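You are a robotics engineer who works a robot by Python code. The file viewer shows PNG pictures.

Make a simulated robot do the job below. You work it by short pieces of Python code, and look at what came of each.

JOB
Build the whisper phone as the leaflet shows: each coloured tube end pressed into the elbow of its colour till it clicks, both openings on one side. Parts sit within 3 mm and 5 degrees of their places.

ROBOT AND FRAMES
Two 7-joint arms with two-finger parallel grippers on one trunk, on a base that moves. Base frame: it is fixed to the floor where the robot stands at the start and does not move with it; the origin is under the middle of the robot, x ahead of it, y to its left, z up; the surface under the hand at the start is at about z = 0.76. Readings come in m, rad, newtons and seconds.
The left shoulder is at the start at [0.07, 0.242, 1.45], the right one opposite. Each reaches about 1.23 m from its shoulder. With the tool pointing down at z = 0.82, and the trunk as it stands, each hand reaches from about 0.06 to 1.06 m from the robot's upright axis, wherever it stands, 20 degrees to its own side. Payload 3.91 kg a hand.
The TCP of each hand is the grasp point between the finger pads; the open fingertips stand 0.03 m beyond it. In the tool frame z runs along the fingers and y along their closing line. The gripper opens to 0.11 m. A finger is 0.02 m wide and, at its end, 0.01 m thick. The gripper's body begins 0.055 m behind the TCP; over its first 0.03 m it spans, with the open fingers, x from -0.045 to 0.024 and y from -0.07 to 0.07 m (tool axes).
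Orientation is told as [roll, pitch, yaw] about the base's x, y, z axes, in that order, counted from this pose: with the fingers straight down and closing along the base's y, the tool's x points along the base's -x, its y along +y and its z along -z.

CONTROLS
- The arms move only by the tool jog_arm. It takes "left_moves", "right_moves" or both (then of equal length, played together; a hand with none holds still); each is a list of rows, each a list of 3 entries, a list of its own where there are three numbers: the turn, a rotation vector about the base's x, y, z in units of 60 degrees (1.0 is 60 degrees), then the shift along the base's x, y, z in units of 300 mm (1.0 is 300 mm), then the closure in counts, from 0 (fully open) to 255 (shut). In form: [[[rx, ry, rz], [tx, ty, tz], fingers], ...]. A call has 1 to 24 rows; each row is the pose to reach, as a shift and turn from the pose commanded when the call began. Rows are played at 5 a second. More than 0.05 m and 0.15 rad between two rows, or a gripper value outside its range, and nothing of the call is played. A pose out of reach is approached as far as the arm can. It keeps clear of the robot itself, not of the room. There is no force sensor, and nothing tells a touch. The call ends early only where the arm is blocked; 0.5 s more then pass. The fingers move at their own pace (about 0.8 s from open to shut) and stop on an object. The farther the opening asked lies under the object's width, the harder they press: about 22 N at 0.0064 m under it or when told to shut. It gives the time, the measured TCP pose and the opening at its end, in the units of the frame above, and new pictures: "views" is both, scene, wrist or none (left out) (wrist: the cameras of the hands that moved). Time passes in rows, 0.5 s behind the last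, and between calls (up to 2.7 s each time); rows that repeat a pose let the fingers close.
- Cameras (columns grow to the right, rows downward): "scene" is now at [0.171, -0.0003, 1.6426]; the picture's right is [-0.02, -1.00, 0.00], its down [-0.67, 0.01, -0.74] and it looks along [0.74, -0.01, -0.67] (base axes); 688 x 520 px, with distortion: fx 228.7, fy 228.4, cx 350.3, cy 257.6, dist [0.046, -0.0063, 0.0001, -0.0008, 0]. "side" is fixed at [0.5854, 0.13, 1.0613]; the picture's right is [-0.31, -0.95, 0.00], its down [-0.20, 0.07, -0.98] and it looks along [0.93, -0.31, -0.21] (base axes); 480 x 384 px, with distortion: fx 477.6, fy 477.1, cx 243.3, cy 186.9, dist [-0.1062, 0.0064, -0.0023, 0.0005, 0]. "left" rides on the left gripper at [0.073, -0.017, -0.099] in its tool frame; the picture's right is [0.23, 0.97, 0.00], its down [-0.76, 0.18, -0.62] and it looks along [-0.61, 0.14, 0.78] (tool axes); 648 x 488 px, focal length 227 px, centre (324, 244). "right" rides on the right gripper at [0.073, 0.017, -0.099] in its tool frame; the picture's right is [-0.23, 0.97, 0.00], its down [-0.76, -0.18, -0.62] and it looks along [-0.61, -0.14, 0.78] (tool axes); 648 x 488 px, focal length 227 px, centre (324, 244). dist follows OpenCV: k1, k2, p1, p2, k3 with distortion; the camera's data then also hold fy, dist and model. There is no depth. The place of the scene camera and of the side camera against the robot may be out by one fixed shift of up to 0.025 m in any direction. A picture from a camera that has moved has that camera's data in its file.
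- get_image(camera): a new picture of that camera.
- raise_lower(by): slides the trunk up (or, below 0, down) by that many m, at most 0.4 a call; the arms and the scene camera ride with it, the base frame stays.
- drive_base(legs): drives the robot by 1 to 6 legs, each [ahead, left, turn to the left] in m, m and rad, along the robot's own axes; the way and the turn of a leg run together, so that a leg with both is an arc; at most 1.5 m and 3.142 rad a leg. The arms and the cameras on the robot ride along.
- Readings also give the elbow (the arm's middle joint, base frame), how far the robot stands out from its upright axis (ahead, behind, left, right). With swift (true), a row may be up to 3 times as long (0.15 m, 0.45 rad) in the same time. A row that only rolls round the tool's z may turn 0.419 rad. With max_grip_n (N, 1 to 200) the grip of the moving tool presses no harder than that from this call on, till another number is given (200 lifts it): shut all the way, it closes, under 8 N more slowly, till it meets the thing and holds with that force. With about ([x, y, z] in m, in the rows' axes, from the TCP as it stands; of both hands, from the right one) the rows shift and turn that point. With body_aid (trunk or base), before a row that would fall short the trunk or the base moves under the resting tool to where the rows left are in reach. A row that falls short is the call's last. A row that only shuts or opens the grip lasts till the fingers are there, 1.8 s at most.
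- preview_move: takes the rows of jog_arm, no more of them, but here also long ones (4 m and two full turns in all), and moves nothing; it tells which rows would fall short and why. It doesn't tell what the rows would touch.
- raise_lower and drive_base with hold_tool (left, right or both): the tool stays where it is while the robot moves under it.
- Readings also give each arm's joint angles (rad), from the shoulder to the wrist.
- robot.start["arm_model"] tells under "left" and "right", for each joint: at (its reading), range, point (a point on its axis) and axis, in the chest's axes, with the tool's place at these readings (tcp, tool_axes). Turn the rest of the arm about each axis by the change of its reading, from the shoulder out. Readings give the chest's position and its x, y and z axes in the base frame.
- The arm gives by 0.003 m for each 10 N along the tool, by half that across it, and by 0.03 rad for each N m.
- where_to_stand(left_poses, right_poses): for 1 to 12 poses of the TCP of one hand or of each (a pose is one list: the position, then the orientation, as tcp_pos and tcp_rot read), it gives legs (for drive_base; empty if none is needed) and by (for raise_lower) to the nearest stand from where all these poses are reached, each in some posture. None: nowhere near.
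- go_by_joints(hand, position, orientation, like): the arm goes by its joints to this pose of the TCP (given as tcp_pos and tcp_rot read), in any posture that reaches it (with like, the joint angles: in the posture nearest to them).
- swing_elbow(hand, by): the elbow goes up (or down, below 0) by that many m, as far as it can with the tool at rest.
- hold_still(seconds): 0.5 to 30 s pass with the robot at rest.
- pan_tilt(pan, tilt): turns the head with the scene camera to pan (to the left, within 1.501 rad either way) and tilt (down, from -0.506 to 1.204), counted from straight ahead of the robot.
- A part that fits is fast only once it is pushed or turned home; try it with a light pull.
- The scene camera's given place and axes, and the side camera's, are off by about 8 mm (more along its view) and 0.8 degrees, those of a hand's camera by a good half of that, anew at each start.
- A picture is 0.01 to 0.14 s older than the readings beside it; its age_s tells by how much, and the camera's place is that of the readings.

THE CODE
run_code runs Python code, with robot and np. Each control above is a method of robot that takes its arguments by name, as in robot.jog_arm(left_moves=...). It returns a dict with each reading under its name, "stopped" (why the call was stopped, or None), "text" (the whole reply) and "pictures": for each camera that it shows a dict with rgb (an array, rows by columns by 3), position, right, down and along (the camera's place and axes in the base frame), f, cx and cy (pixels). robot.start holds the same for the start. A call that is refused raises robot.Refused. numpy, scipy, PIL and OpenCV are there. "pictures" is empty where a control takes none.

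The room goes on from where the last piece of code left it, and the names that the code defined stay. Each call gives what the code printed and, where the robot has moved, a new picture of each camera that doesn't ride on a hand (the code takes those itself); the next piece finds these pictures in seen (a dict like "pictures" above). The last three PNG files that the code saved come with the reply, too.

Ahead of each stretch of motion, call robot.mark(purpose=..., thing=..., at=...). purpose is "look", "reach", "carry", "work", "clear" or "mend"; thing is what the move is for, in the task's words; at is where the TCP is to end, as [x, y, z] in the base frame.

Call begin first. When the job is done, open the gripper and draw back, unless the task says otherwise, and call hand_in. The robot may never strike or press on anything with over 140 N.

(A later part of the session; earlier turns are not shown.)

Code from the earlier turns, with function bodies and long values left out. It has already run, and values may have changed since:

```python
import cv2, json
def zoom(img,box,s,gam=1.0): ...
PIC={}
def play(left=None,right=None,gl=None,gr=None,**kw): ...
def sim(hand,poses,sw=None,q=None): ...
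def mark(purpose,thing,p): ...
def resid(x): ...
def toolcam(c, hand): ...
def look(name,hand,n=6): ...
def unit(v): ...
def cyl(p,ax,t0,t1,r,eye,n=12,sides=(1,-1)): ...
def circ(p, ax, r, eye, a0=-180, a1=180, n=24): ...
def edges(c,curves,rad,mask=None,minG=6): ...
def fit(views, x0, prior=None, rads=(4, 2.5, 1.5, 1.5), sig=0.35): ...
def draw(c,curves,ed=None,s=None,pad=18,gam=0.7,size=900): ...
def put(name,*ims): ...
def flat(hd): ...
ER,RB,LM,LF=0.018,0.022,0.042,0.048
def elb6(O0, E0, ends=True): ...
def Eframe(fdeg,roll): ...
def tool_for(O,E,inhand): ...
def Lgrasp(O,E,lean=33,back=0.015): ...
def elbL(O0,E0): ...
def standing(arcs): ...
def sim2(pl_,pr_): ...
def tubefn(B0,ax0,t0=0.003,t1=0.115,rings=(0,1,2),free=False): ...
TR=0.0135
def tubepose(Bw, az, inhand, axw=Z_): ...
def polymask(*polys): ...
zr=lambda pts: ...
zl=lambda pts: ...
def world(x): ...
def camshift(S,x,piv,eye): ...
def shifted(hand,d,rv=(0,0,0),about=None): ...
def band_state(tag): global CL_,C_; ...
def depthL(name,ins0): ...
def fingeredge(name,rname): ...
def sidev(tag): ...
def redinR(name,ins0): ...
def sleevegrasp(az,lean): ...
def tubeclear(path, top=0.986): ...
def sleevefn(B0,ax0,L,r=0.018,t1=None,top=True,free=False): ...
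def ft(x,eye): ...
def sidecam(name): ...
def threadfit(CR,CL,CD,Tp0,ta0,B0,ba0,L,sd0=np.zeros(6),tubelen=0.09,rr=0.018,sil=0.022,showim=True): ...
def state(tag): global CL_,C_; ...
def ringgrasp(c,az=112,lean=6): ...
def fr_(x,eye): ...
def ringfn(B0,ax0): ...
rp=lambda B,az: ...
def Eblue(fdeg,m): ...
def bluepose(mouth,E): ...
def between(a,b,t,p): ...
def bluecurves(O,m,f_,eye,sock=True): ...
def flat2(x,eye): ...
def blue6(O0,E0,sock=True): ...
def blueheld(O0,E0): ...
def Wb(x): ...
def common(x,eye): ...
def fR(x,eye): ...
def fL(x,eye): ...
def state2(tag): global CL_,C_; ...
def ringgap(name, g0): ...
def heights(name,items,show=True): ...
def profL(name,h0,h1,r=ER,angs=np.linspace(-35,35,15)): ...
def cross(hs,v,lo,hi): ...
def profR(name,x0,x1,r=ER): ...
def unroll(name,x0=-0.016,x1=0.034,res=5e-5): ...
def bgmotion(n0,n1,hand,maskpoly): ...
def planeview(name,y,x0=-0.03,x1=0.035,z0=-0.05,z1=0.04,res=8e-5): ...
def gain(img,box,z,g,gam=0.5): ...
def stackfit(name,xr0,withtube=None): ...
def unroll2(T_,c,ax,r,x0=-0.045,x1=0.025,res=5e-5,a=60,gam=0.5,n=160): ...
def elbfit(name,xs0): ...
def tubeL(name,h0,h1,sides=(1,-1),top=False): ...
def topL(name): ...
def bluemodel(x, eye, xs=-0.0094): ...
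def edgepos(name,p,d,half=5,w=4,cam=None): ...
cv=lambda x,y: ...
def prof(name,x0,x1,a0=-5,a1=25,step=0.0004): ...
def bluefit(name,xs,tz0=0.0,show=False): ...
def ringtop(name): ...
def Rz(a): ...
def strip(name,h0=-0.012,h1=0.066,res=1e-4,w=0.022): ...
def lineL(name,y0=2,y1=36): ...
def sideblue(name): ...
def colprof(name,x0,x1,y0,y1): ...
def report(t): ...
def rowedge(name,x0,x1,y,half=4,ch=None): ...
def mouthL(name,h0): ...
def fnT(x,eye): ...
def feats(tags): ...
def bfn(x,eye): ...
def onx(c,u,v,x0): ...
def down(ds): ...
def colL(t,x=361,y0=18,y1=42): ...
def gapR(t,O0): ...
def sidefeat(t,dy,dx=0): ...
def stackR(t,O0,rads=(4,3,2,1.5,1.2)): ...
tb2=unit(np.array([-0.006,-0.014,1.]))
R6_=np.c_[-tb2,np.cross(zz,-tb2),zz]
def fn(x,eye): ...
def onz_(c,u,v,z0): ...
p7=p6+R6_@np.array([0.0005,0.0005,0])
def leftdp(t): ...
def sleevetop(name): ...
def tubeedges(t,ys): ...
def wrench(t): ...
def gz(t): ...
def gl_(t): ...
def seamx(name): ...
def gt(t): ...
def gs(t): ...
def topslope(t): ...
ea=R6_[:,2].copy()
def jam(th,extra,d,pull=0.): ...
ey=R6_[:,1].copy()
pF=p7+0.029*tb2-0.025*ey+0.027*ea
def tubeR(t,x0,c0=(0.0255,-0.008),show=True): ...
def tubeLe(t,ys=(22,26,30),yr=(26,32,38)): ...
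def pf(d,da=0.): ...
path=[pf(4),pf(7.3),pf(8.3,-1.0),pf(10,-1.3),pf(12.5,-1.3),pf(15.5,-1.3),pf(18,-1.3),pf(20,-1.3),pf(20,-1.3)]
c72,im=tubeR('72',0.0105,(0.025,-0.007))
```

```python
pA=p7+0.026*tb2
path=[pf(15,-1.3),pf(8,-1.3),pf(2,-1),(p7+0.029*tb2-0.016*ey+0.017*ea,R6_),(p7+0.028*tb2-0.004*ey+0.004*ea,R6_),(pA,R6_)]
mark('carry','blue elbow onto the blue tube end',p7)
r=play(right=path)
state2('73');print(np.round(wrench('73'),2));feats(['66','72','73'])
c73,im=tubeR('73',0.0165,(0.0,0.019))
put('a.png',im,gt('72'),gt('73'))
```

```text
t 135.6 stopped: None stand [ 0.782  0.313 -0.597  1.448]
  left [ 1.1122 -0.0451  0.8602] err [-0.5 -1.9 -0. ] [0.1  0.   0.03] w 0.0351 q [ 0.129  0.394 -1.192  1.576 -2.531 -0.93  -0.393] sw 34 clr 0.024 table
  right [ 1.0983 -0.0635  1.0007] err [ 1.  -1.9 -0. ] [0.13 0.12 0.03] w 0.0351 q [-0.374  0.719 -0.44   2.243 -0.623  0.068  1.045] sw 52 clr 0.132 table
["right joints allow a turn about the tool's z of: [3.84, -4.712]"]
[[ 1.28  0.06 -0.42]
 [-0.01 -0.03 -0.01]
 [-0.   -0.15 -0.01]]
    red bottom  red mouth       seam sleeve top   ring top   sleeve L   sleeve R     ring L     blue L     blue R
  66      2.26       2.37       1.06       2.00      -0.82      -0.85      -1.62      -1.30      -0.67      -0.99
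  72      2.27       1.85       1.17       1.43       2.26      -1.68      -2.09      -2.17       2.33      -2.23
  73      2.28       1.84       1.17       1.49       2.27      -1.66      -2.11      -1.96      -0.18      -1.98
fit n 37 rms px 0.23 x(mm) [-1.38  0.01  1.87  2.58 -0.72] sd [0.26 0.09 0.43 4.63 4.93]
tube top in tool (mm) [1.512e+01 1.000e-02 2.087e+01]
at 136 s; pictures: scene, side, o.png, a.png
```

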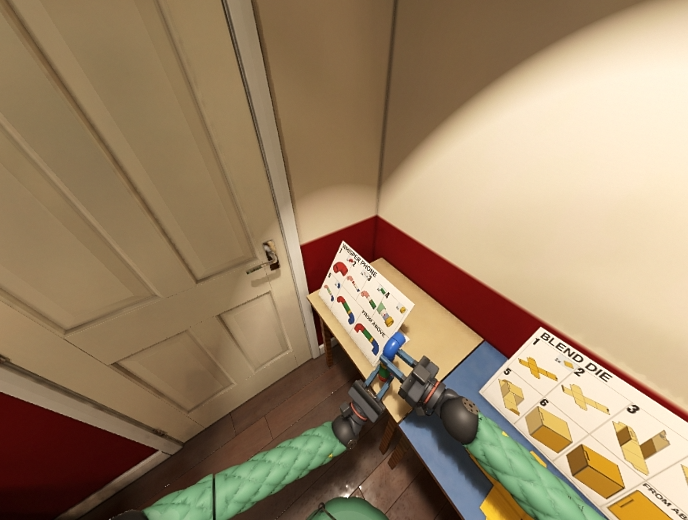

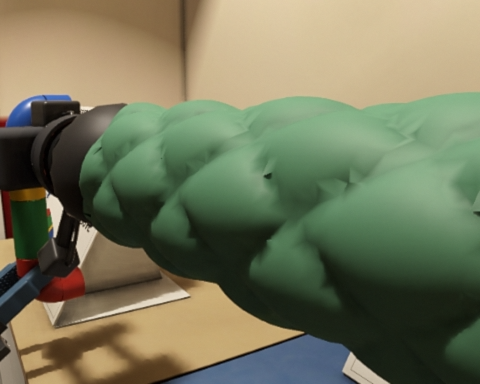

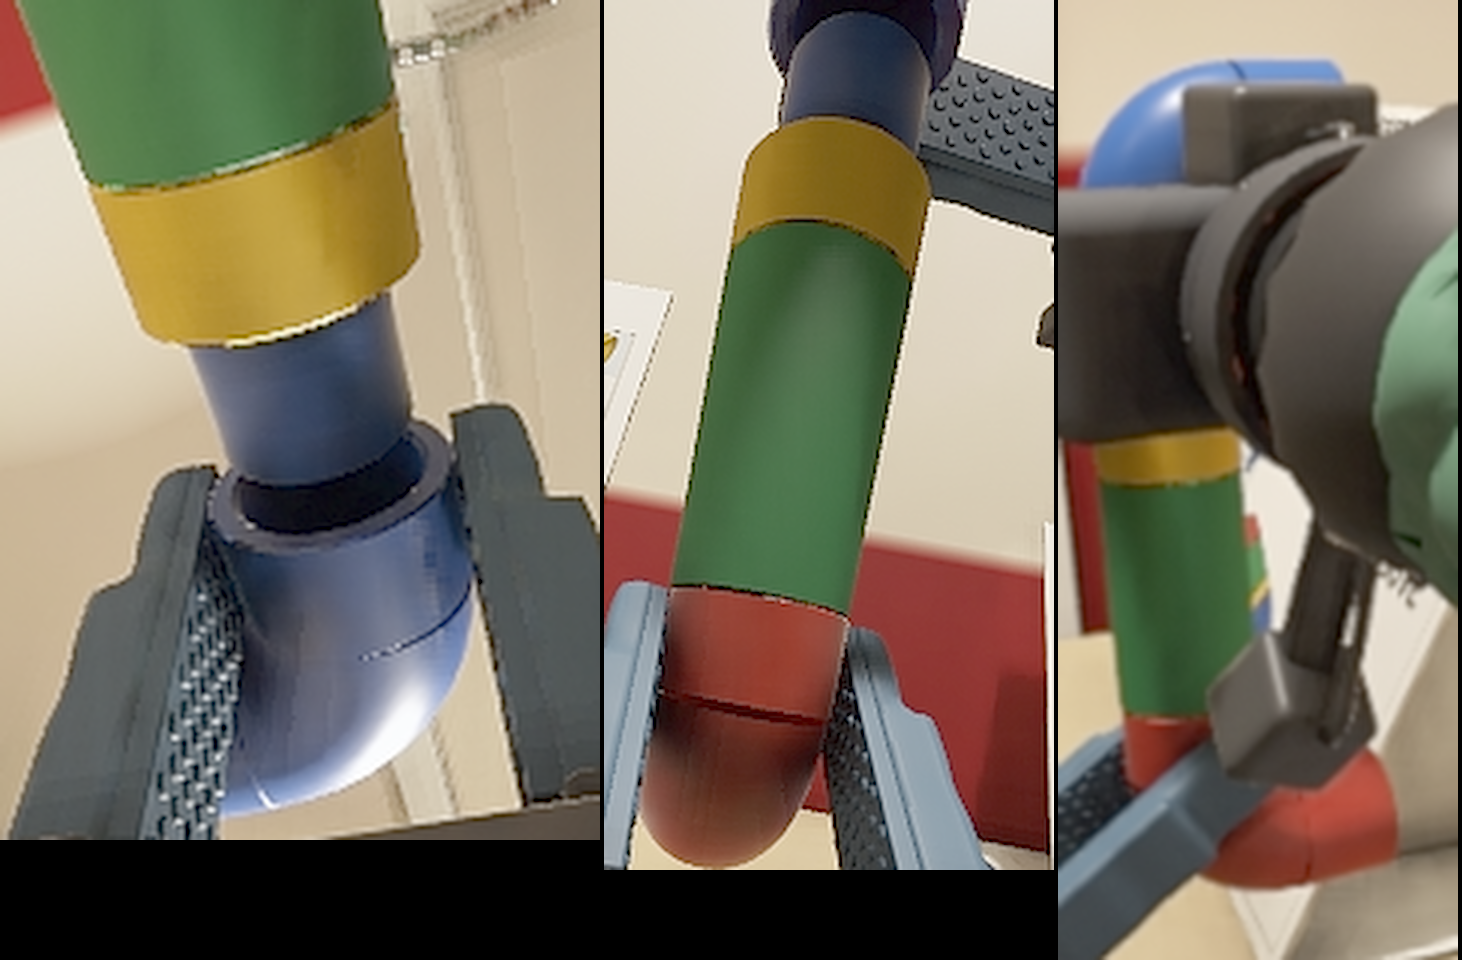

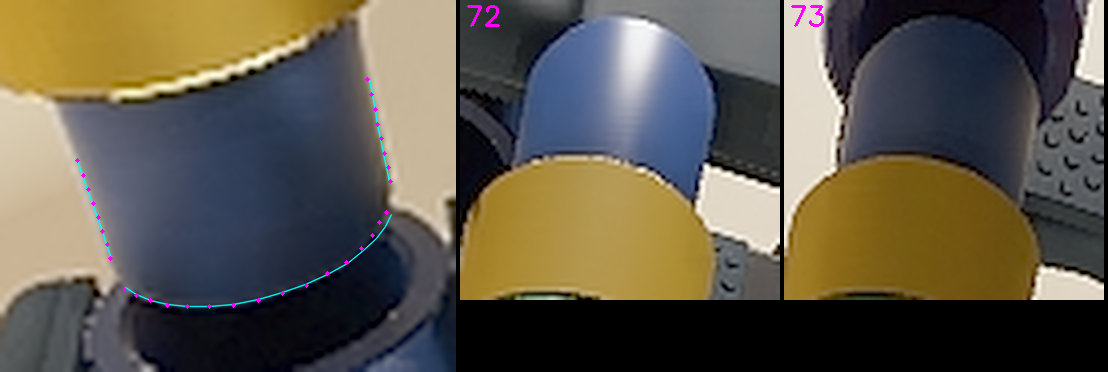

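```python
def tubesil(t,t0,t1,zfix=0.019):
    T_=toolcam(PIC['R'+t],'right')
    def fn(x,eye):
        c=np.array([0,x[0],zfix+x[1]]);return cyl(c,unit(np.array([1.,0.004,0])),t0,t1,TR,eye,10)
    x,ED=fit([(T_,fn,None)],[0,0],prior=[.003,.003],rads=(3,2,1.5));return x
tubesil('66',0.0115,0.0165);tubesil('73',0.018,0.029);tubesil('70',0.011,0.016)
def ringsil(t,x0):
    T_=toolcam(PIC['R'+t],'right')
    def fn(x,eye):
        ax=unit(np.array([1.,x[2],x[3]]));c=np.array([0.0105,x[0],0.019+x[1]]);return cyl(c,ax,x0-0.0105+0.003,x0-0.0105+0.014,ER,eye,8)+cyl(c,ax,x0-0.0105+0.019,0.075,ER,eye,20)
    x,ED=fit([(T_,fn,None)],[0,0,0,0],prior=[.003,.003,.02,.02],rads=(3,2,1.5));return x
for t,x0 in [('63',0.012),('64',0.0115),('65',0.014),('66',0.023),('73',0.037)]:
    print(t,end=' ');ringsil(t,x0)
```

```text
fit n 21 rms px 0.36 x(mm) [-0.06 -0.95] sd [0.08 0.45]
fit n 22 rms px 0.13 x(mm) [-0.03  1.9 ] sd [0.07 0.38]
fit n 20 rms px 0.32 x(mm) [ 0.18 -3.2 ] sd [0.09 0.46]
63 fit n 60 rms px 0.17 x(mm) [  0.82  -0.16   5.05 -22.21] sd [0.06 0.3  1.26 6.2 ]
64 fit n 60 rms px 0.22 x(mm) [  0.31  -1.     5.04 -16.67] sd [0.06 0.31 1.31 6.37]
65 fit n 60 rms px 0.22 x(mm) [  0.36  -1.18   4.55 -16.09] sd [0.07 0.32 1.38 6.57]
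66 fit n 60 rms px 0.22 x(mm) [  0.16  -0.8    5.88 -25.2 ] sd [0.08 0.37 1.58 7.13]
73 fit n 59 rms px 0.19 x(mm) [  0.44  -0.44   0.59 -28.3 ] sd [0.11 0.48 1.85 8.4 ]
at 136 s; pictures: none, as the robot has not moved
```

```python
def pb_(d,da=0.8,dn=0.): return (p7+d*1e-3*tb2+da*1e-3*ea+dn*1e-3*ey,R6_)
r=play(right=[pb_(22),pb_(17),pb_(12,1.4),pb_(9,2.2)])
state2('74');print(np.round(wrench('74'),2));feats(['73','74'])
print(leftdp('73')[1]);print(leftdp('74')[1])
put('a.png',gt('73'),gt('74'))
for t in ['73','74']: print(t,[round(edgepos('L'+t,(341.5-0.17*(y-25),y),(1,0.17),3,1),2) for y in (24,28,32,36)],[round(edgepos('L'+t,(387-0.17*(y-35),y),(1,0.17),3,1),2) for y in (36,39,42)])
```

```text
t 136.8 stopped: None stand [ 0.782  0.314 -0.598  1.45 ]
  left [ 1.1119 -0.045   0.8603] err [-0.8 -1.8  0.1] [ 0.05 -0.04  0.04] w 0.0351 q [ 0.129  0.394 -1.192  1.578 -2.531 -0.93  -0.393] sw 34 clr 0.026 table
  right [ 1.0985 -0.0614  0.9838] err [-1.1 -0.4  0.1] [0.08 0.12 0.09] w 0.0351 q [-0.38   0.691 -0.436  2.21  -0.628  0.098  1.026] sw 50 clr 0.116 table
["right joints allow a turn about the tool's z of: [3.84, -4.712]"]
[[-0.39  0.05 -0.01]
 [ 0.01  0.01  0.  ]
 [ 0.01  0.05  0.  ]]
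    red bottom  red mouth       seam sleeve top   ring top   sleeve L   sleeve R     ring L     blue L     blue R
  73      2.28       1.84       1.17       1.49       2.27      -1.66      -2.11      -1.96      -0.18      -1.98
  74      2.28       1.79       1.16       1.50       2.26      -2.15      -2.35      -2.40      -1.86      -2.37
L31 L73 300 dp [ 0.19  0.02 -0.07] drot [-0.01 -0.01  0.01] med 0.02
L31 L74 300 dp [-0.06  0.02 -0.01] drot [0.01 0.01 0.  ] med 0.03
73 [np.float64(-1.01), np.float64(-1.68), np.float64(-1.86), np.float64(-2.08)] [np.float64(-1.54), np.float64(-1.32), np.float64(-1.57)]
74 [np.float64(-1.86), np.float64(2.1), np.float64(-0.46), np.float64(2.12)] [np.float64(2.32), np.float64(2.02), np.float64(-2.26)]
at 137 s; pictures: scene, side, o.png, a.png
```

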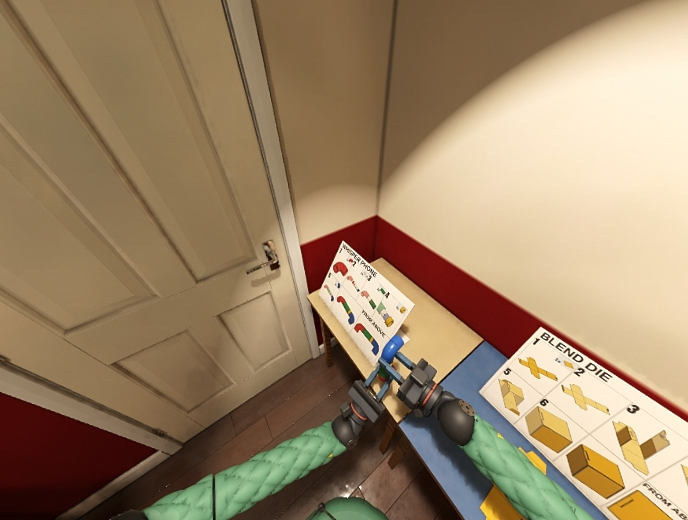

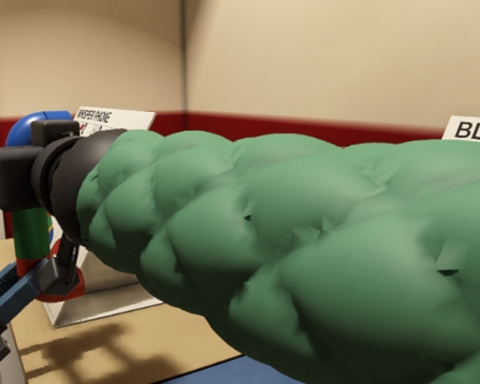

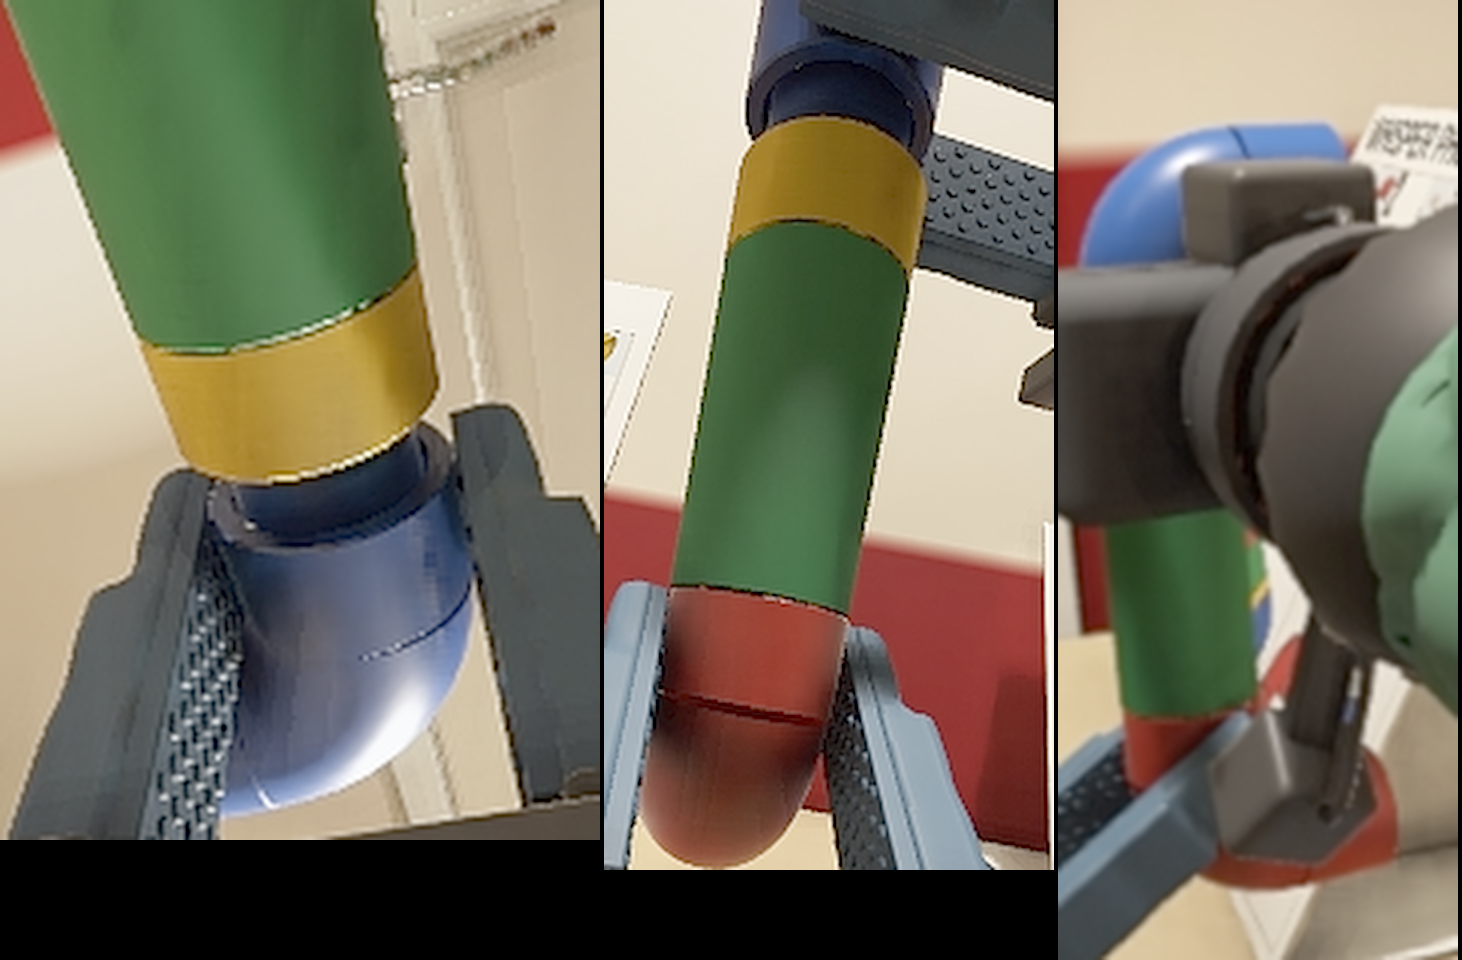

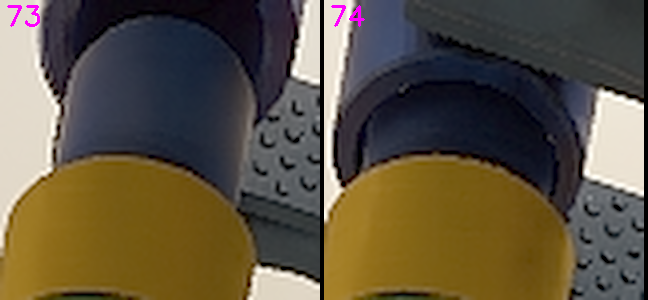

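```python
def gr_(t): 
    im=zoom(PIC['L'+t]['f32'],(285,180,375,292),4,0.6).copy();cv2.putText(im,t,(5,25),0,0.9,(255,0,255),2);return im
put('a.png',*[gr_(t) for t in ['28','62','66','72','73']])
def redsides(t):
    L_=[edgepos('L'+t,(303.5-0.17*(y-205),y),(1,0.17),3,2) for y in (200,206,212)]
    R_=[edgepos('L'+t,(360.5-0.17*(y-215),y),(1,0.17),3,2) for y in (211,217,223)]
    B=[edgepos('L'+t,(x,y),d,3,1) for x,y,d in((300,275,(-0.8,0.6)),(317,287,(0,1)),(337,277,(0.75,0.66)))]
    return np.round(L_,2),np.round(R_,2),np.round(B,2)
for t in ['18','28','31','59','60','62','64','66','69','71','72','73','74']: print(t,*redsides(t))
for t in ['18','19','23','28','31','72','73']:
    print(t,'tube L',[round(float(edgepos('L'+t,(341.5-0.17*(y-25),y),(1,0.17),4,1)),2) for y in (26,29,32)],'R',[round(float(edgepos('L'+t,(387-0.17*(y-35),y),(1,0.17),4,1)),2) for y in (36,39,42)])
```

```text
18 [-1.64 -2.14 -1.98] [-0.73  0.51  2.22] [ 2.24 -0.6   0.93]
28 [-1.67 -2.07 -1.98] [-0.89  0.49  2.23] [2.23 2.3  0.95]
31 [-1.67 -2.02 -1.96] [-1.46 -0.64 -0.67] [ 2.24 -0.56  0.42]
59 [-1.73 -2.14 -1.97] [-0.99  0.5   2.22] [ 2.1  -0.54  0.43]
60 [-1.69 -2.17 -2.03] [-1.04  0.51  2.22] [ 2.07 -0.54  0.43]
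62 [-1.92 -2.12 -2.35] [-1.23  0.48  2.21] [2.02 2.28 2.18]
64 [-1.91 -2.06 -2.16] [-1.3 -0.7 -0.8] [1.85 2.28 2.17]
66 [-1.92 -2.06 -2.16] [-1.72 -0.69 -0.81] [1.35 2.28 2.18]
69 [-2.08 -1.95 -2.06] [-1.54 -0.69 -0.79] [1.72 2.28 2.17]
71 [-1.87 -2.02 -2.24] [-1.16  0.48  2.22] [2.01 2.28 2.18]
72 [-1.85 -1.97 -2.13] [-1.03  0.48  2.22] [1.97 2.27 2.12]
73 [-1.9  -1.97 -2.14] [-0.42 -0.68 -0.74] [2.02 2.27 2.11]
74 [-1.93 -2.   -2.1 ] [-1.61 -0.69 -0.72] [2.06 2.27 2.11]
18 tube L [0.28, 0.55, 0.32] R [1.24, 1.07, 0.83]
19 tube L [0.28, 0.55, 0.32] R [1.25, 1.07, 0.83]
23 tube L [0.29, 0.51, 0.32] R [1.29, 1.08, 0.84]
28 tube L [0.28, 0.41, 0.23] R [1.08, 0.92, 0.73]
31 tube L [0.29, 0.42, 0.23] R [1.63, 1.26, 1.33]
72 tube L [-0.83, -0.94, -0.9] R [-0.27, -0.13, -0.44]
73 tube L [-2.04, -1.78, -1.86] R [-1.54, -1.32, -1.57]
at 137 s; pictures: a.png
```

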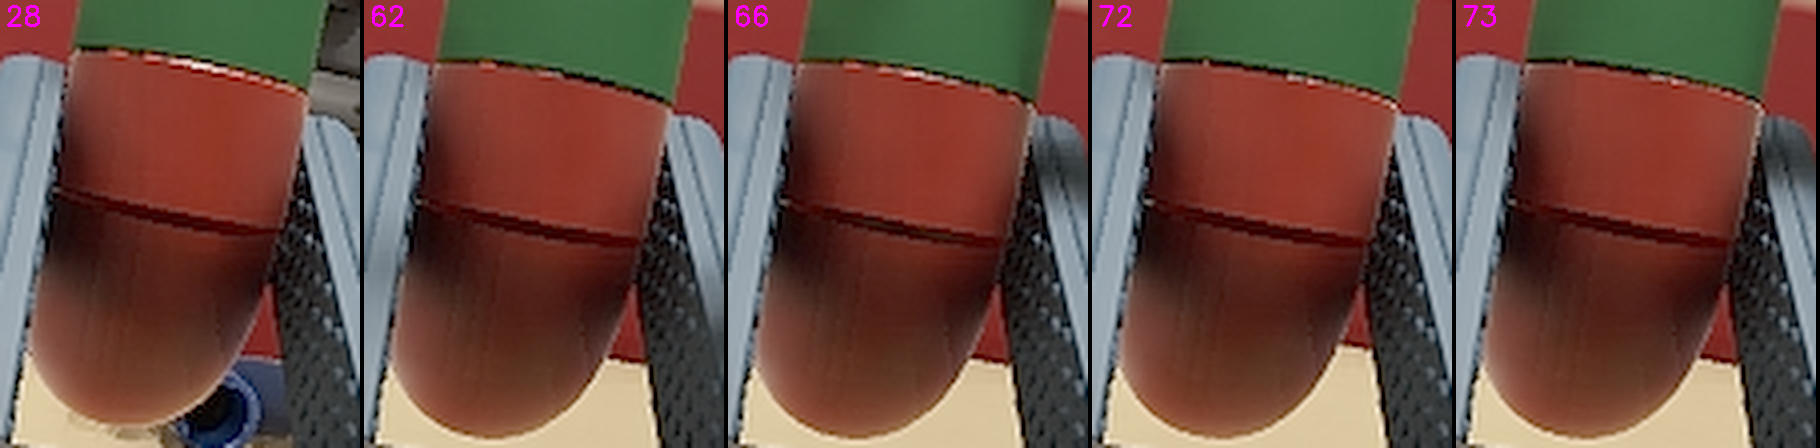

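```python
path=[pb_(5,0.3,0.5),pb_(2,-0.3,0.7),pb_(-0.5,-0.3,0.7),pb_(-2.5,-0.3,0.7),pb_(-5,-0.3,0.7),pb_(-7,-0.3,0.7),pb_(-7,-0.3,0.7)]
mark('work','blue elbow: press it home till it clicks',path[-1][0])
r=play(right=path)
state2('75');print(np.round(wrench('75'),2));feats(['62','64','75'])
print('seam',seamx('R75'),'ring',ringtop('R75'),'sleeve-seam',sleevetop('R75')-seamx('R75'));print(lineL('L62'),lineL('L64'),lineL('L75'))
```

```text
t 138.2 stopped: None stand [ 0.782  0.314 -0.598  1.45 ]
  left [ 1.1132 -0.0428  0.8576] err [ 0.5  0.4 -2.6] [ 0.34 -0.02  0.04] w 0.0351 q [ 0.127  0.394 -1.194  1.573 -2.531 -0.93  -0.391] sw 34 clr 0.024 table
  right [ 1.0971 -0.0612  0.9706] err [-0.  -0.6  2.9] [ 0.18 -0.33  0.09] w 0.0348 q [-0.4    0.661 -0.417  2.183 -0.628  0.141  1.007] sw 48 clr 0.102 table
["right joints allow a turn about the tool's z of: [3.84, -4.538]"]
[[ 8.400e-01  2.400e-01 -1.627e+01]
 [-4.000e-02  1.000e-02  0.000e+00]
 [-2.000e-02 -7.000e-02  0.000e+00]]
    red bottom  red mouth       seam sleeve top   ring top   sleeve L   sleeve R     ring L     blue L     blue R
  62      2.26       1.69       1.07       1.48      -0.51      -0.74      -1.39      -1.28      -0.87      -0.19
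  64      2.25       2.37       1.07       1.91      -1.77      -0.85      -1.62      -1.30      -0.51       1.17
  75      2.28       1.85       1.16       1.47      -2.02      -1.11      -1.65      -1.39      -0.46       0.46
seam -9.700000000000026 ring 11.899999999999965 sleeve-seam 38.40000000000022
[-0.76806236 -0.02116316] [-0.3698168 -0.0248011] [-0.34527134 -0.0235675 ]
at 138 s; pictures: scene, side, o.png
```

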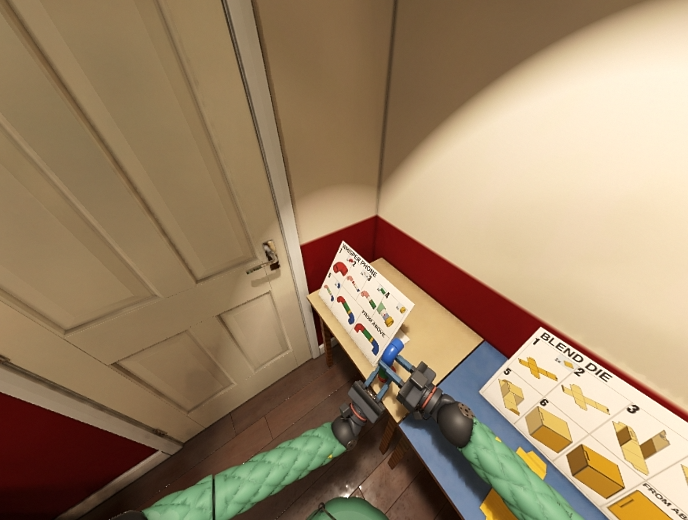

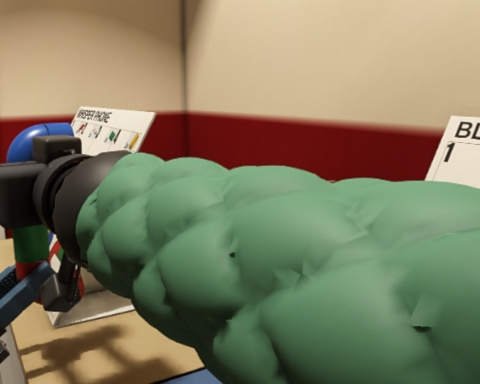

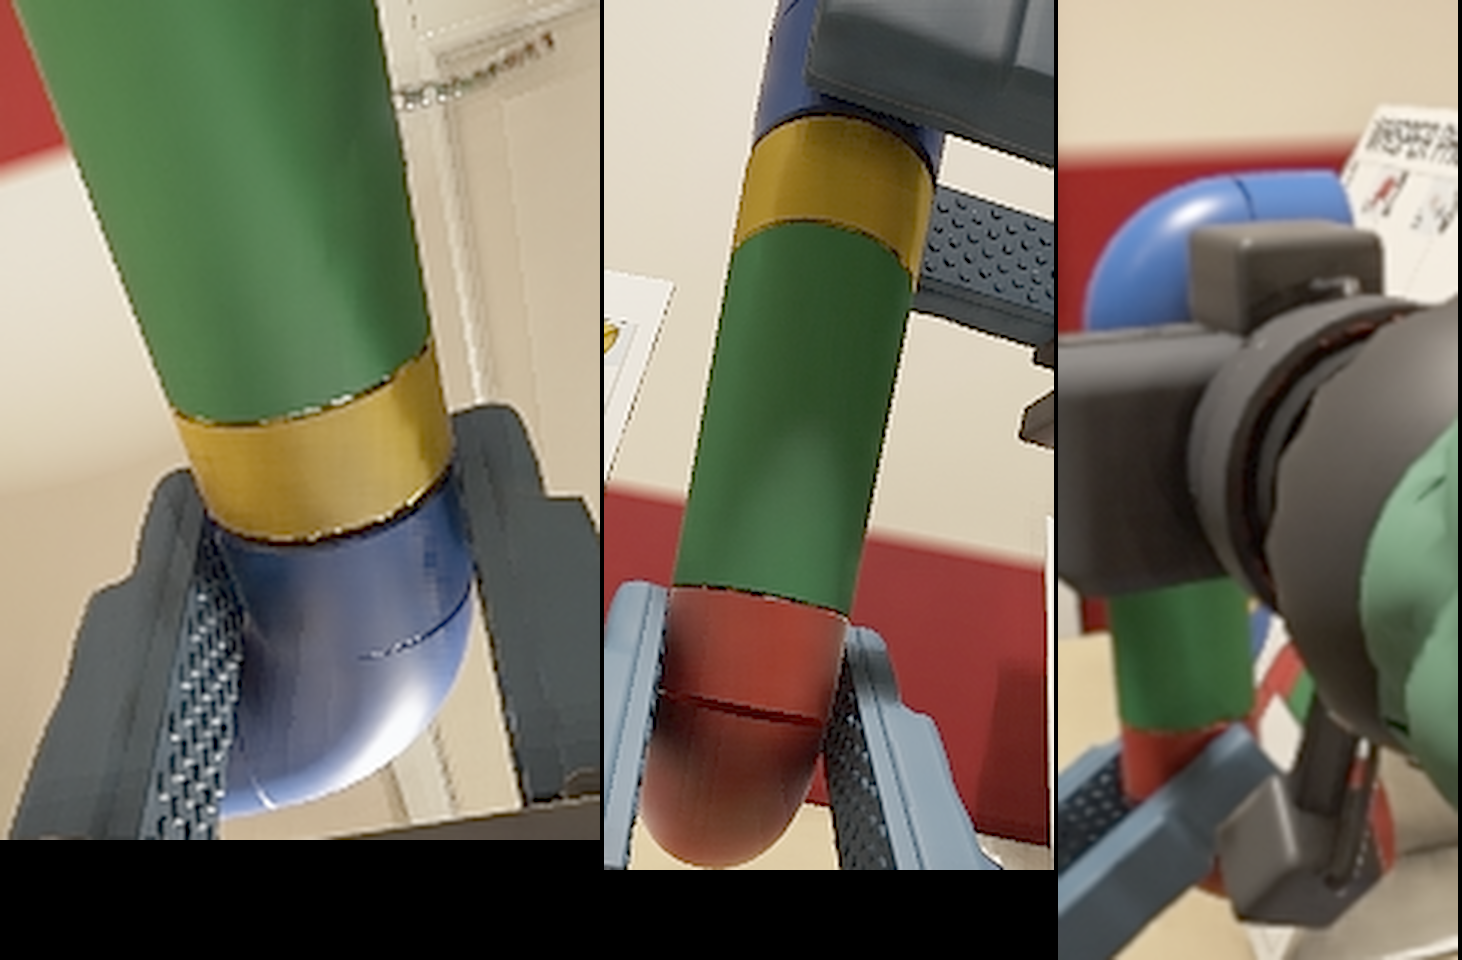

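```python
mark('work','blue elbow: light pull to check the clicks',pb_(2.5)[0])
r=play(right=[pb_(d,-0.3,0.7) for d in (-3.5,0,1.5,2.5)])
look('R76','right');look('L76','left');print(np.round(wrench('76'),2));gap=sleevetop('R76')-seamx('R76');print('sleeve-seam',gap)
tag='76'
if gap>39.2:
    mark('mend','tube: draw its red end right out, to press it in anew',pb_(45)[0])
    r=play(right=[pb_(d,-0.3,0.7) for d in (8,20,35,45)])
    state2('77');tag='77';print(np.round(wrench('77'),2))
put('a.png',zoom(PIC['R'+tag]['f32'],(200,0,420,300),3,0.55))
```

```text
t 139.3 stopped: None stand [ 0.782  0.314 -0.598  1.45 ]
  left [ 1.1125 -0.0441  0.8612] err [-0.2 -0.9  1. ] [-0.01 -0.05  0.04] w 0.0351 q [ 0.129  0.394 -1.194  1.578 -2.532 -0.932 -0.393] sw 34 clr 0.026 table
  right [ 1.0975 -0.0591  0.9766] err [ 0.4  1.7 -0.6] [-0.32  0.05 -0.03] w 0.0349 q [-0.393  0.677 -0.428  2.197 -0.628  0.117  1.009] sw 49 clr 0.108 table
["right joints allow a turn about the tool's z of: [3.84, -4.712]"]
[[-1.79  1.32  2.32]
 [-0.01  0.02  0.01]
 [ 0.12  0.2   0.01]]
sleeve-seam 39.750000000000256
t 140.5 stopped: None stand [ 0.782  0.313 -0.598  1.45 ]
  left [ 1.1128 -0.0446  0.8609] err [ 0.1 -1.4  0.7] [ 0.1  -0.03  0.04] w 0.0351 q [ 0.129  0.394 -1.192  1.578 -2.531 -0.93  -0.393] sw 34 clr 0.026 table
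  right [ 1.0967 -0.0595  1.0196] err [-0.2  1.8 -0.1] [0.15 0.19 0.03] w 0.0349 q [-0.358  0.752 -0.456  2.281 -0.595  0.024  1.038] sw 53 clr 0.146 leaf
["right joints allow a turn about the tool's z of: [4.014, -4.887]"]
[[-0.07 -0.79 -0.27]
 [-0.02 -0.01  0.  ]
 [-0.09  0.    0.  ]]
at 141 s; pictures: scene, side, o.png, a.png
```

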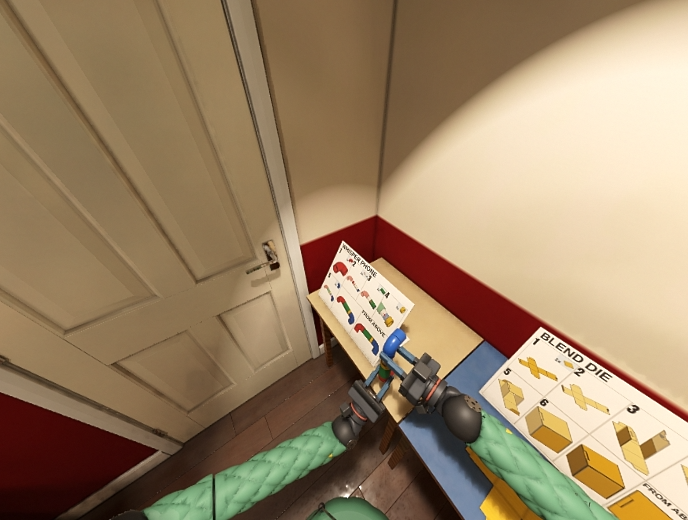

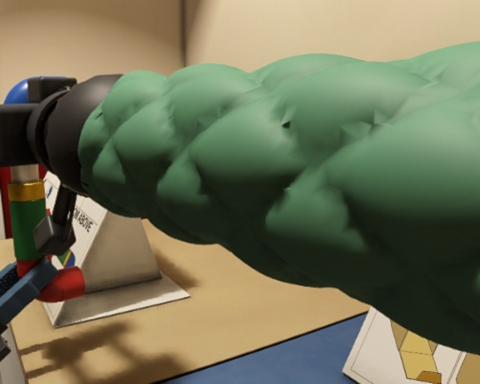

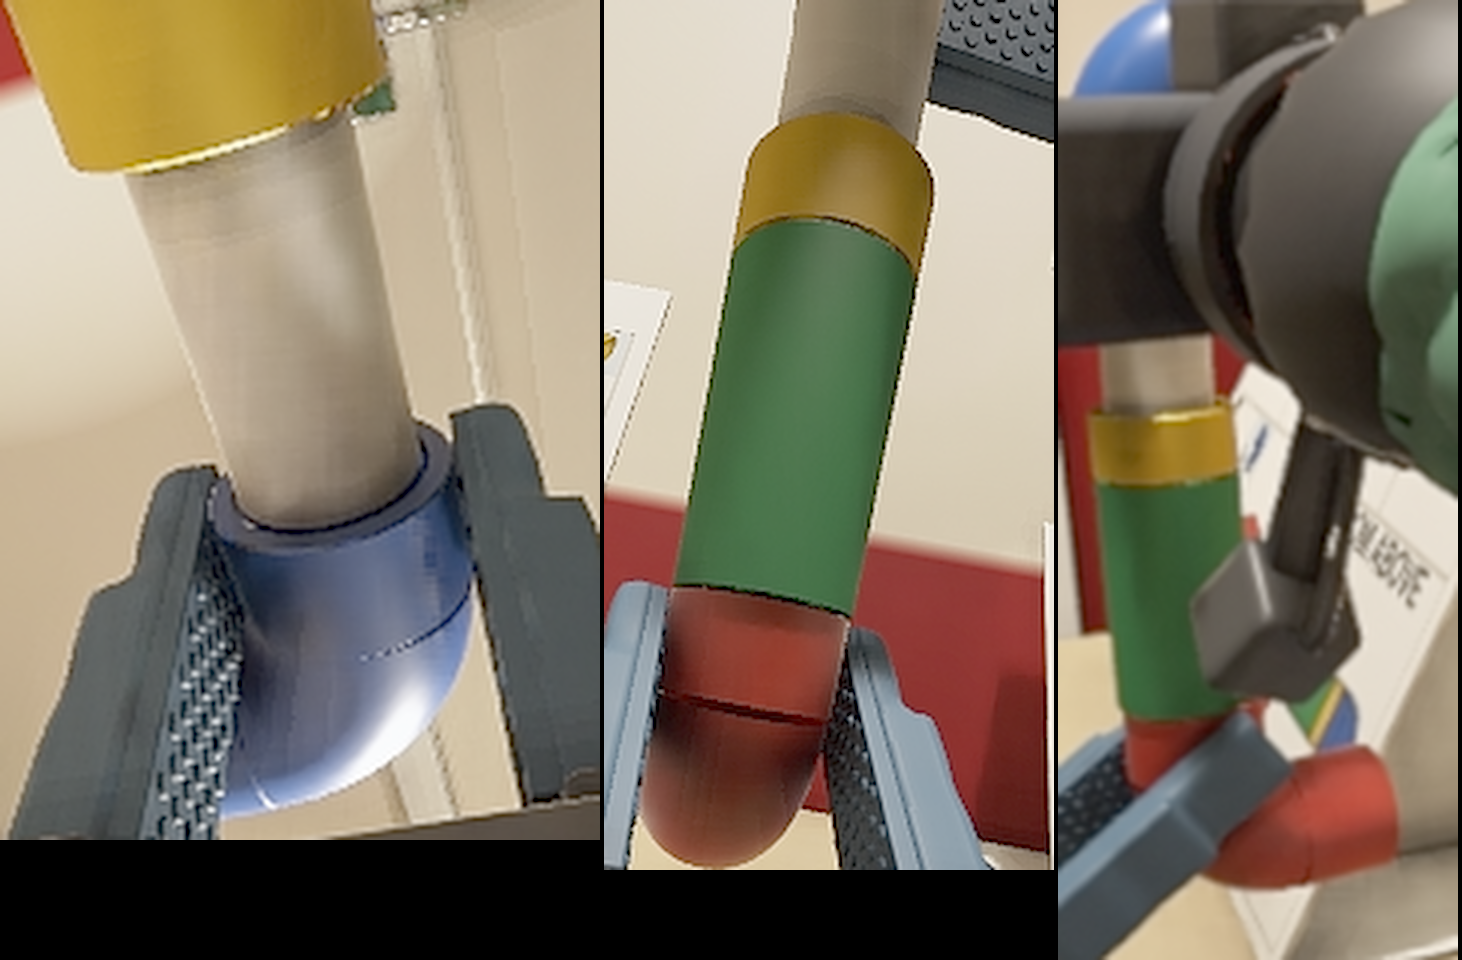

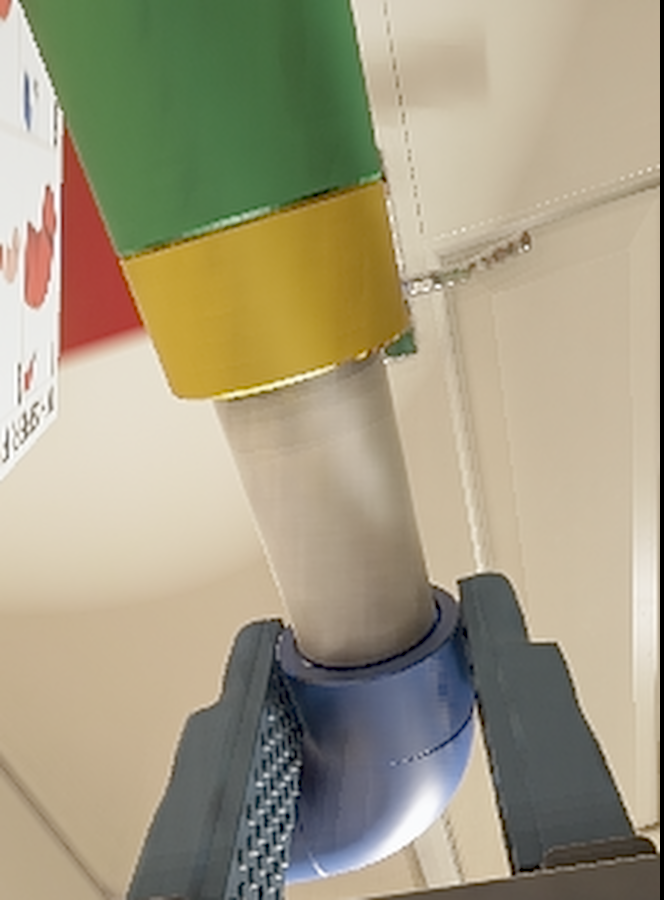

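```python
T_=toolcam(PIC['R77'],'right')
def fn(x,eye):
    ax=unit(np.array([1.,x[2],x[3]]));c=np.array([0.0105,x[0],0.019+x[1]]);return cyl(c,ax,0.008,0.040,TR,eye,20)
x,ED=fit([(T_,fn,None)],[0,0,0,0],prior=[.003,.003,.03,.03],rads=(3,2,1.5))
im=draw(T_,fn(x,T_['position']),ED[0],s=5,pad=12,gam=0.7)
def fn2(x,eye):
    ax=unit(np.array([1.,x[2],x[3]]));c=np.array([0.075,x[0],0.019+x[1]]);return cyl(c,ax,0.0,0.03,ER,eye,20)
x2,ED=fit([(T_,fn2,None)],[0,0,0,0],prior=[.003,.003,.02,.02],rads=(3,2,1.5))
put('a.png',im)
# left view: tube and sleeve lines
for t in ['77','28']:
    print(t,'tube L',[round(float(edgepos('L'+t,(341.5-0.17*(y-25),y),(1,0.17),4,1)),2) for y in (4,12,20,28,34)],'R',[round(float(edgepos('L'+t,(387-0.17*(y-35),y),(1,0.17),4,1)),2) for y in (14,22,36,42)])
feats(['75','77'])
```

```text
fit n 44 rms px 0.26 x(mm) [-0.31  0.75 -0.94 11.15] sd [ 0.11  0.69  4.04 21.99]
fit n 28 rms px 0.29 x(mm) [-0.46 -3.1   2.12  7.43] sd [ 0.07  0.24  6.52 17.47]
77 tube L [-2.36, -1.48, -1.77, -1.53, -1.5] R [-0.01, -0.21, -0.48, -0.72]
28 tube L [3.17, 1.19, 0.23, 0.41, 0.35] R [-2.09, 1.26, 1.08, 0.73]
    red bottom  red mouth       seam sleeve top   ring top   sleeve L   sleeve R     ring L     blue L     blue R
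  75      2.28       1.85       1.16       1.47      -2.02      -1.11      -1.65      -1.39      -0.46       0.46
  77      2.28       1.84       1.19       0.36       2.06      -0.69      -0.85      -1.19      -1.80      -1.70
at 141 s; pictures: a.png
```

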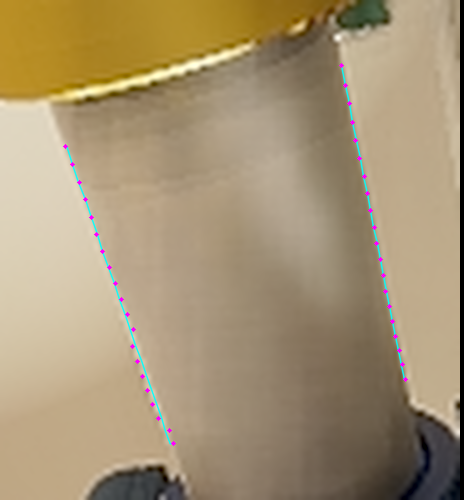

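```python
mark('work','tube: press its red end home till it clicks',pb_(-7)[0])
r=play(right=[pb_(d,-0.1,0.4) for d in (38,28,21,16,11)])
look('R78','right');look('L78','left');F,Mr,Mb=wrench('78');print(np.round([F,Mr,Mb],2))
tag='78'
if F[2]>-4:
    r=play(right=[pb_(d,-0.1,0.5) for d in (6,2,-0.5,-2.5,-5,-7,-7)])
    state2('79');tag='79';print(np.round(wrench('79'),2));feats(['75','79'])
    print('seam',seamx('R79'),'ring',ringtop('R79'),'sleeve-seam',sleevetop('R79')-seamx('R79'));print(lineL('L75'),lineL('L79'))
```

```text
t 141.8 stopped: None stand [ 0.782  0.314 -0.598  1.45 ]
  left [ 1.1125 -0.0443  0.8608] err [-0.2 -1.1  0.6] [ 0.11 -0.06  0.04] w 0.0351 q [ 0.129  0.394 -1.194  1.578 -2.532 -0.93  -0.393] sw 34 clr 0.026 table
  right [ 1.0975 -0.0598  0.985 ] err [ 0.2  1.3 -0.7] [-0.11 -0.04 -0.14] w 0.0349 q [-0.387  0.691 -0.431  2.213 -0.606  0.103  1.   ] sw 50 clr 0.117 table
["right joints allow a turn about the tool's z of: [3.84, -4.712]"]
[[-2.51  0.09 -0.34]
 [-0.02  0.01  0.02]
 [-0.01  0.27  0.02]]
t 143.3 stopped: None stand [ 0.782  0.314 -0.598  1.45 ]
  left [ 1.1127 -0.0423  0.8575] err [ 0.   0.9 -2.7] [0.19 0.11 0.11] w 0.0351 q [ 0.127  0.394 -1.194  1.573 -2.531 -0.932 -0.391] sw 34 clr 0.024 table
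  right [ 1.097  -0.0602  0.9707] err [-0.4  0.6  3. ] [ 0.21 -0.28  0.2 ] w 0.0349 q [-0.396  0.665 -0.422  2.183 -0.606  0.136  0.984] sw 49 clr 0.102 table
["right joints allow a turn about the tool's z of: [3.84, -4.538]"]
[[  1.76   0.71 -17.39]
 [ -0.07   0.03   0.  ]
 [  0.    -0.15   0.  ]]
    red bottom  red mouth       seam sleeve top   ring top   sleeve L   sleeve R     ring L     blue L     blue R
  75      2.28       1.85       1.16       1.47      -2.02      -1.11      -1.65      -1.39      -0.46       0.46
  79      2.28       2.01       1.19       1.45      -2.06      -0.44      -0.97      -1.28      -0.89      -1.35
seam -9.700000000000026 ring 11.399999999999967 sleeve-seam 37.800000000000196
[-0.34527134 -0.0235675 ] [-0.82037607 -0.02465758]
at 143 s; pictures: scene, side, o.png
```

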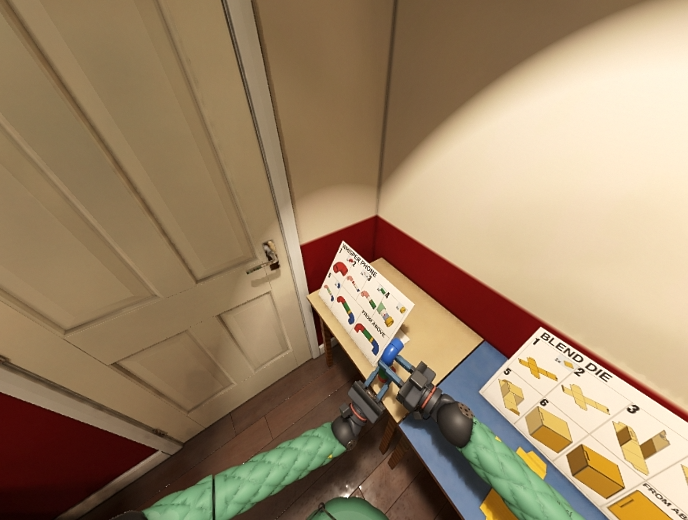

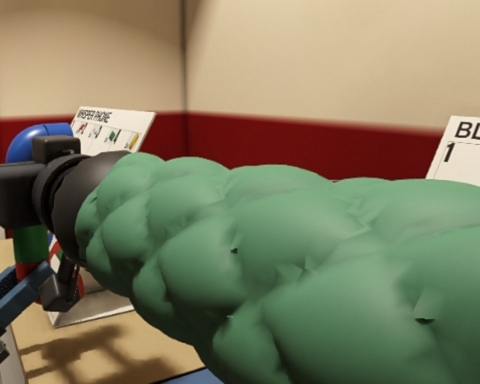

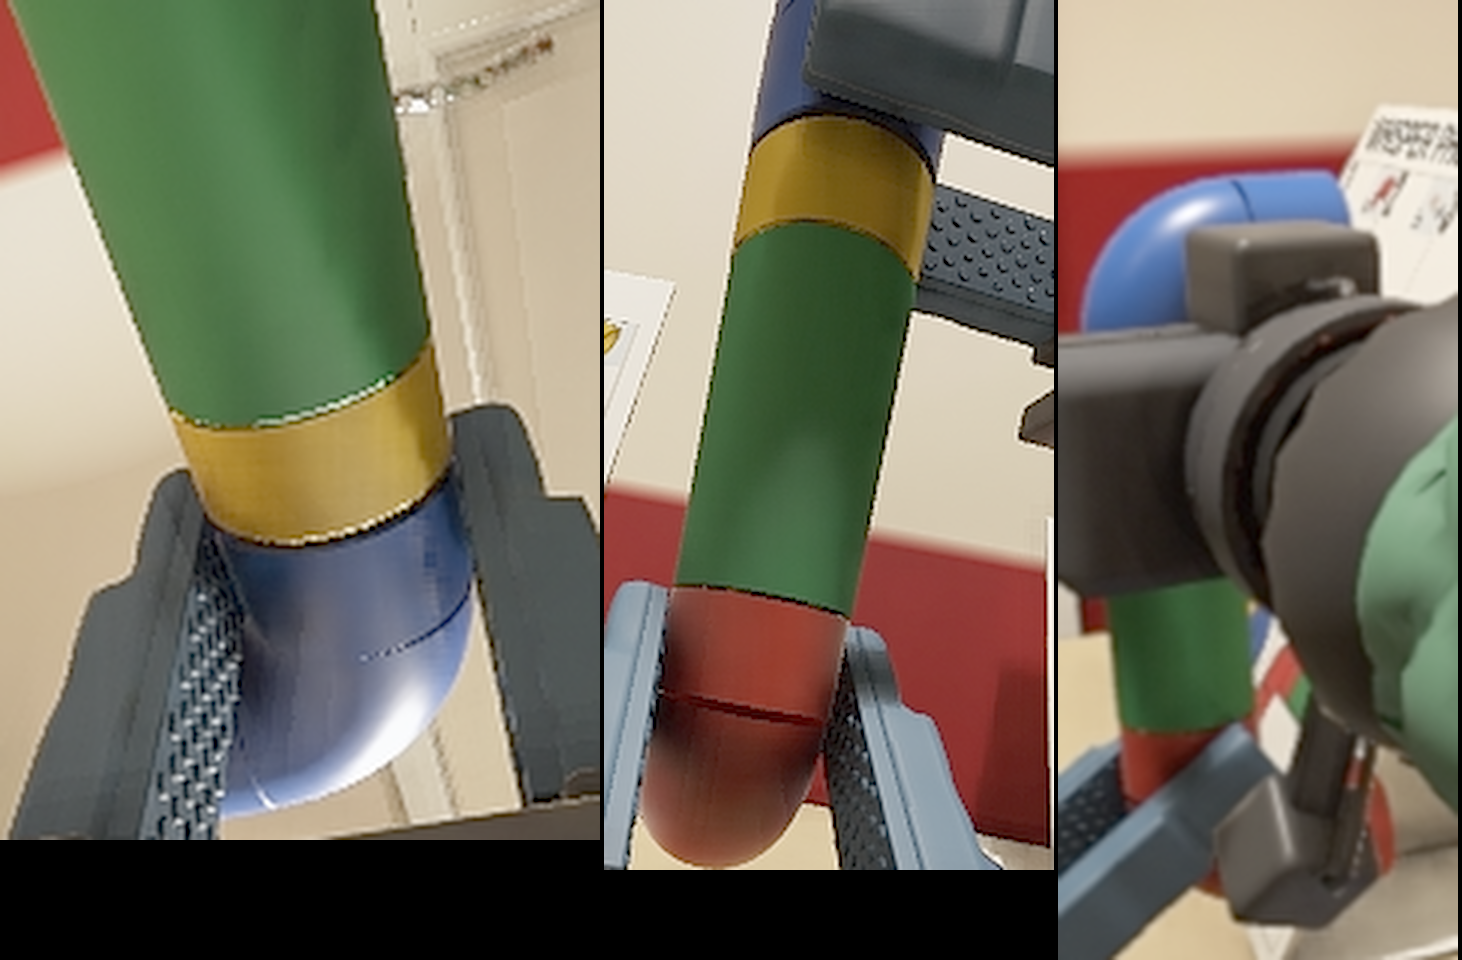

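```python
mark('work','blue elbow: light pull to check the clicks',pb_(2.5)[0])
r=play(right=[pb_(d,-0.1,0.3) for d in (-3.5,0,1.5,2.5)])
state2('80');print(np.round(wrench('80'),2));print(leftdp('80')[1]);feats(['79','80','76'])
print('seam',seamx('R80'),'ring',ringtop('R80'),'sleeve-seam',sleevetop('R80')-seamx('R80'));print(lineL('L79'),lineL('L80'),lineL('L76'))
```

```text
t 144.3 stopped: None stand [ 0.782  0.314 -0.598  1.45 ]
  left [ 1.1124 -0.0457  0.8613] err [-0.3 -2.5  1.1] [-0.07 -0.03  0.14] w 0.0351 q [ 0.129  0.394 -1.192  1.578 -2.532 -0.93  -0.393] sw 34 clr 0.026 table
  right [ 1.0974 -0.061   0.977 ] err [ 0.1  0.1 -0.2] [0.07 0.11 0.03] w 0.0349 q [-0.387  0.682 -0.431  2.196 -0.6    0.113  0.99 ] sw 50 clr 0.109 table
["right joints allow a turn about the tool's z of: [3.84, -4.712]"]
[[-0.64  0.44  2.25]
 [ 0.    0.01  0.  ]
 [ 0.04  0.07  0.  ]]
L31 L80 299 dp [-0.08 -0.03  0.4 ] drot [-0.06 -0.01 -0.01] med 0.04
    red bottom  red mouth       seam sleeve top   ring top   sleeve L   sleeve R     ring L     blue L     blue R
  79      2.28       2.01       1.19       1.45      -2.06      -0.44      -0.97      -1.28      -0.89      -1.35
  80      2.28       1.98       1.21       1.44      -2.33      -0.97      -1.44      -1.62      -2.22       0.86
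  76      2.28       1.91       1.16       1.39       1.52      -1.15      -1.65      -1.68      -2.11       2.21
seam -9.700000000000026 ring 12.849999999999959 sleeve-seam 39.650000000000254
[-0.82037607 -0.02465758] [-2.17389633 -0.00552332] [-2.09116032 -0.00582881]
at 144 s; pictures: scene, side, o.png
```

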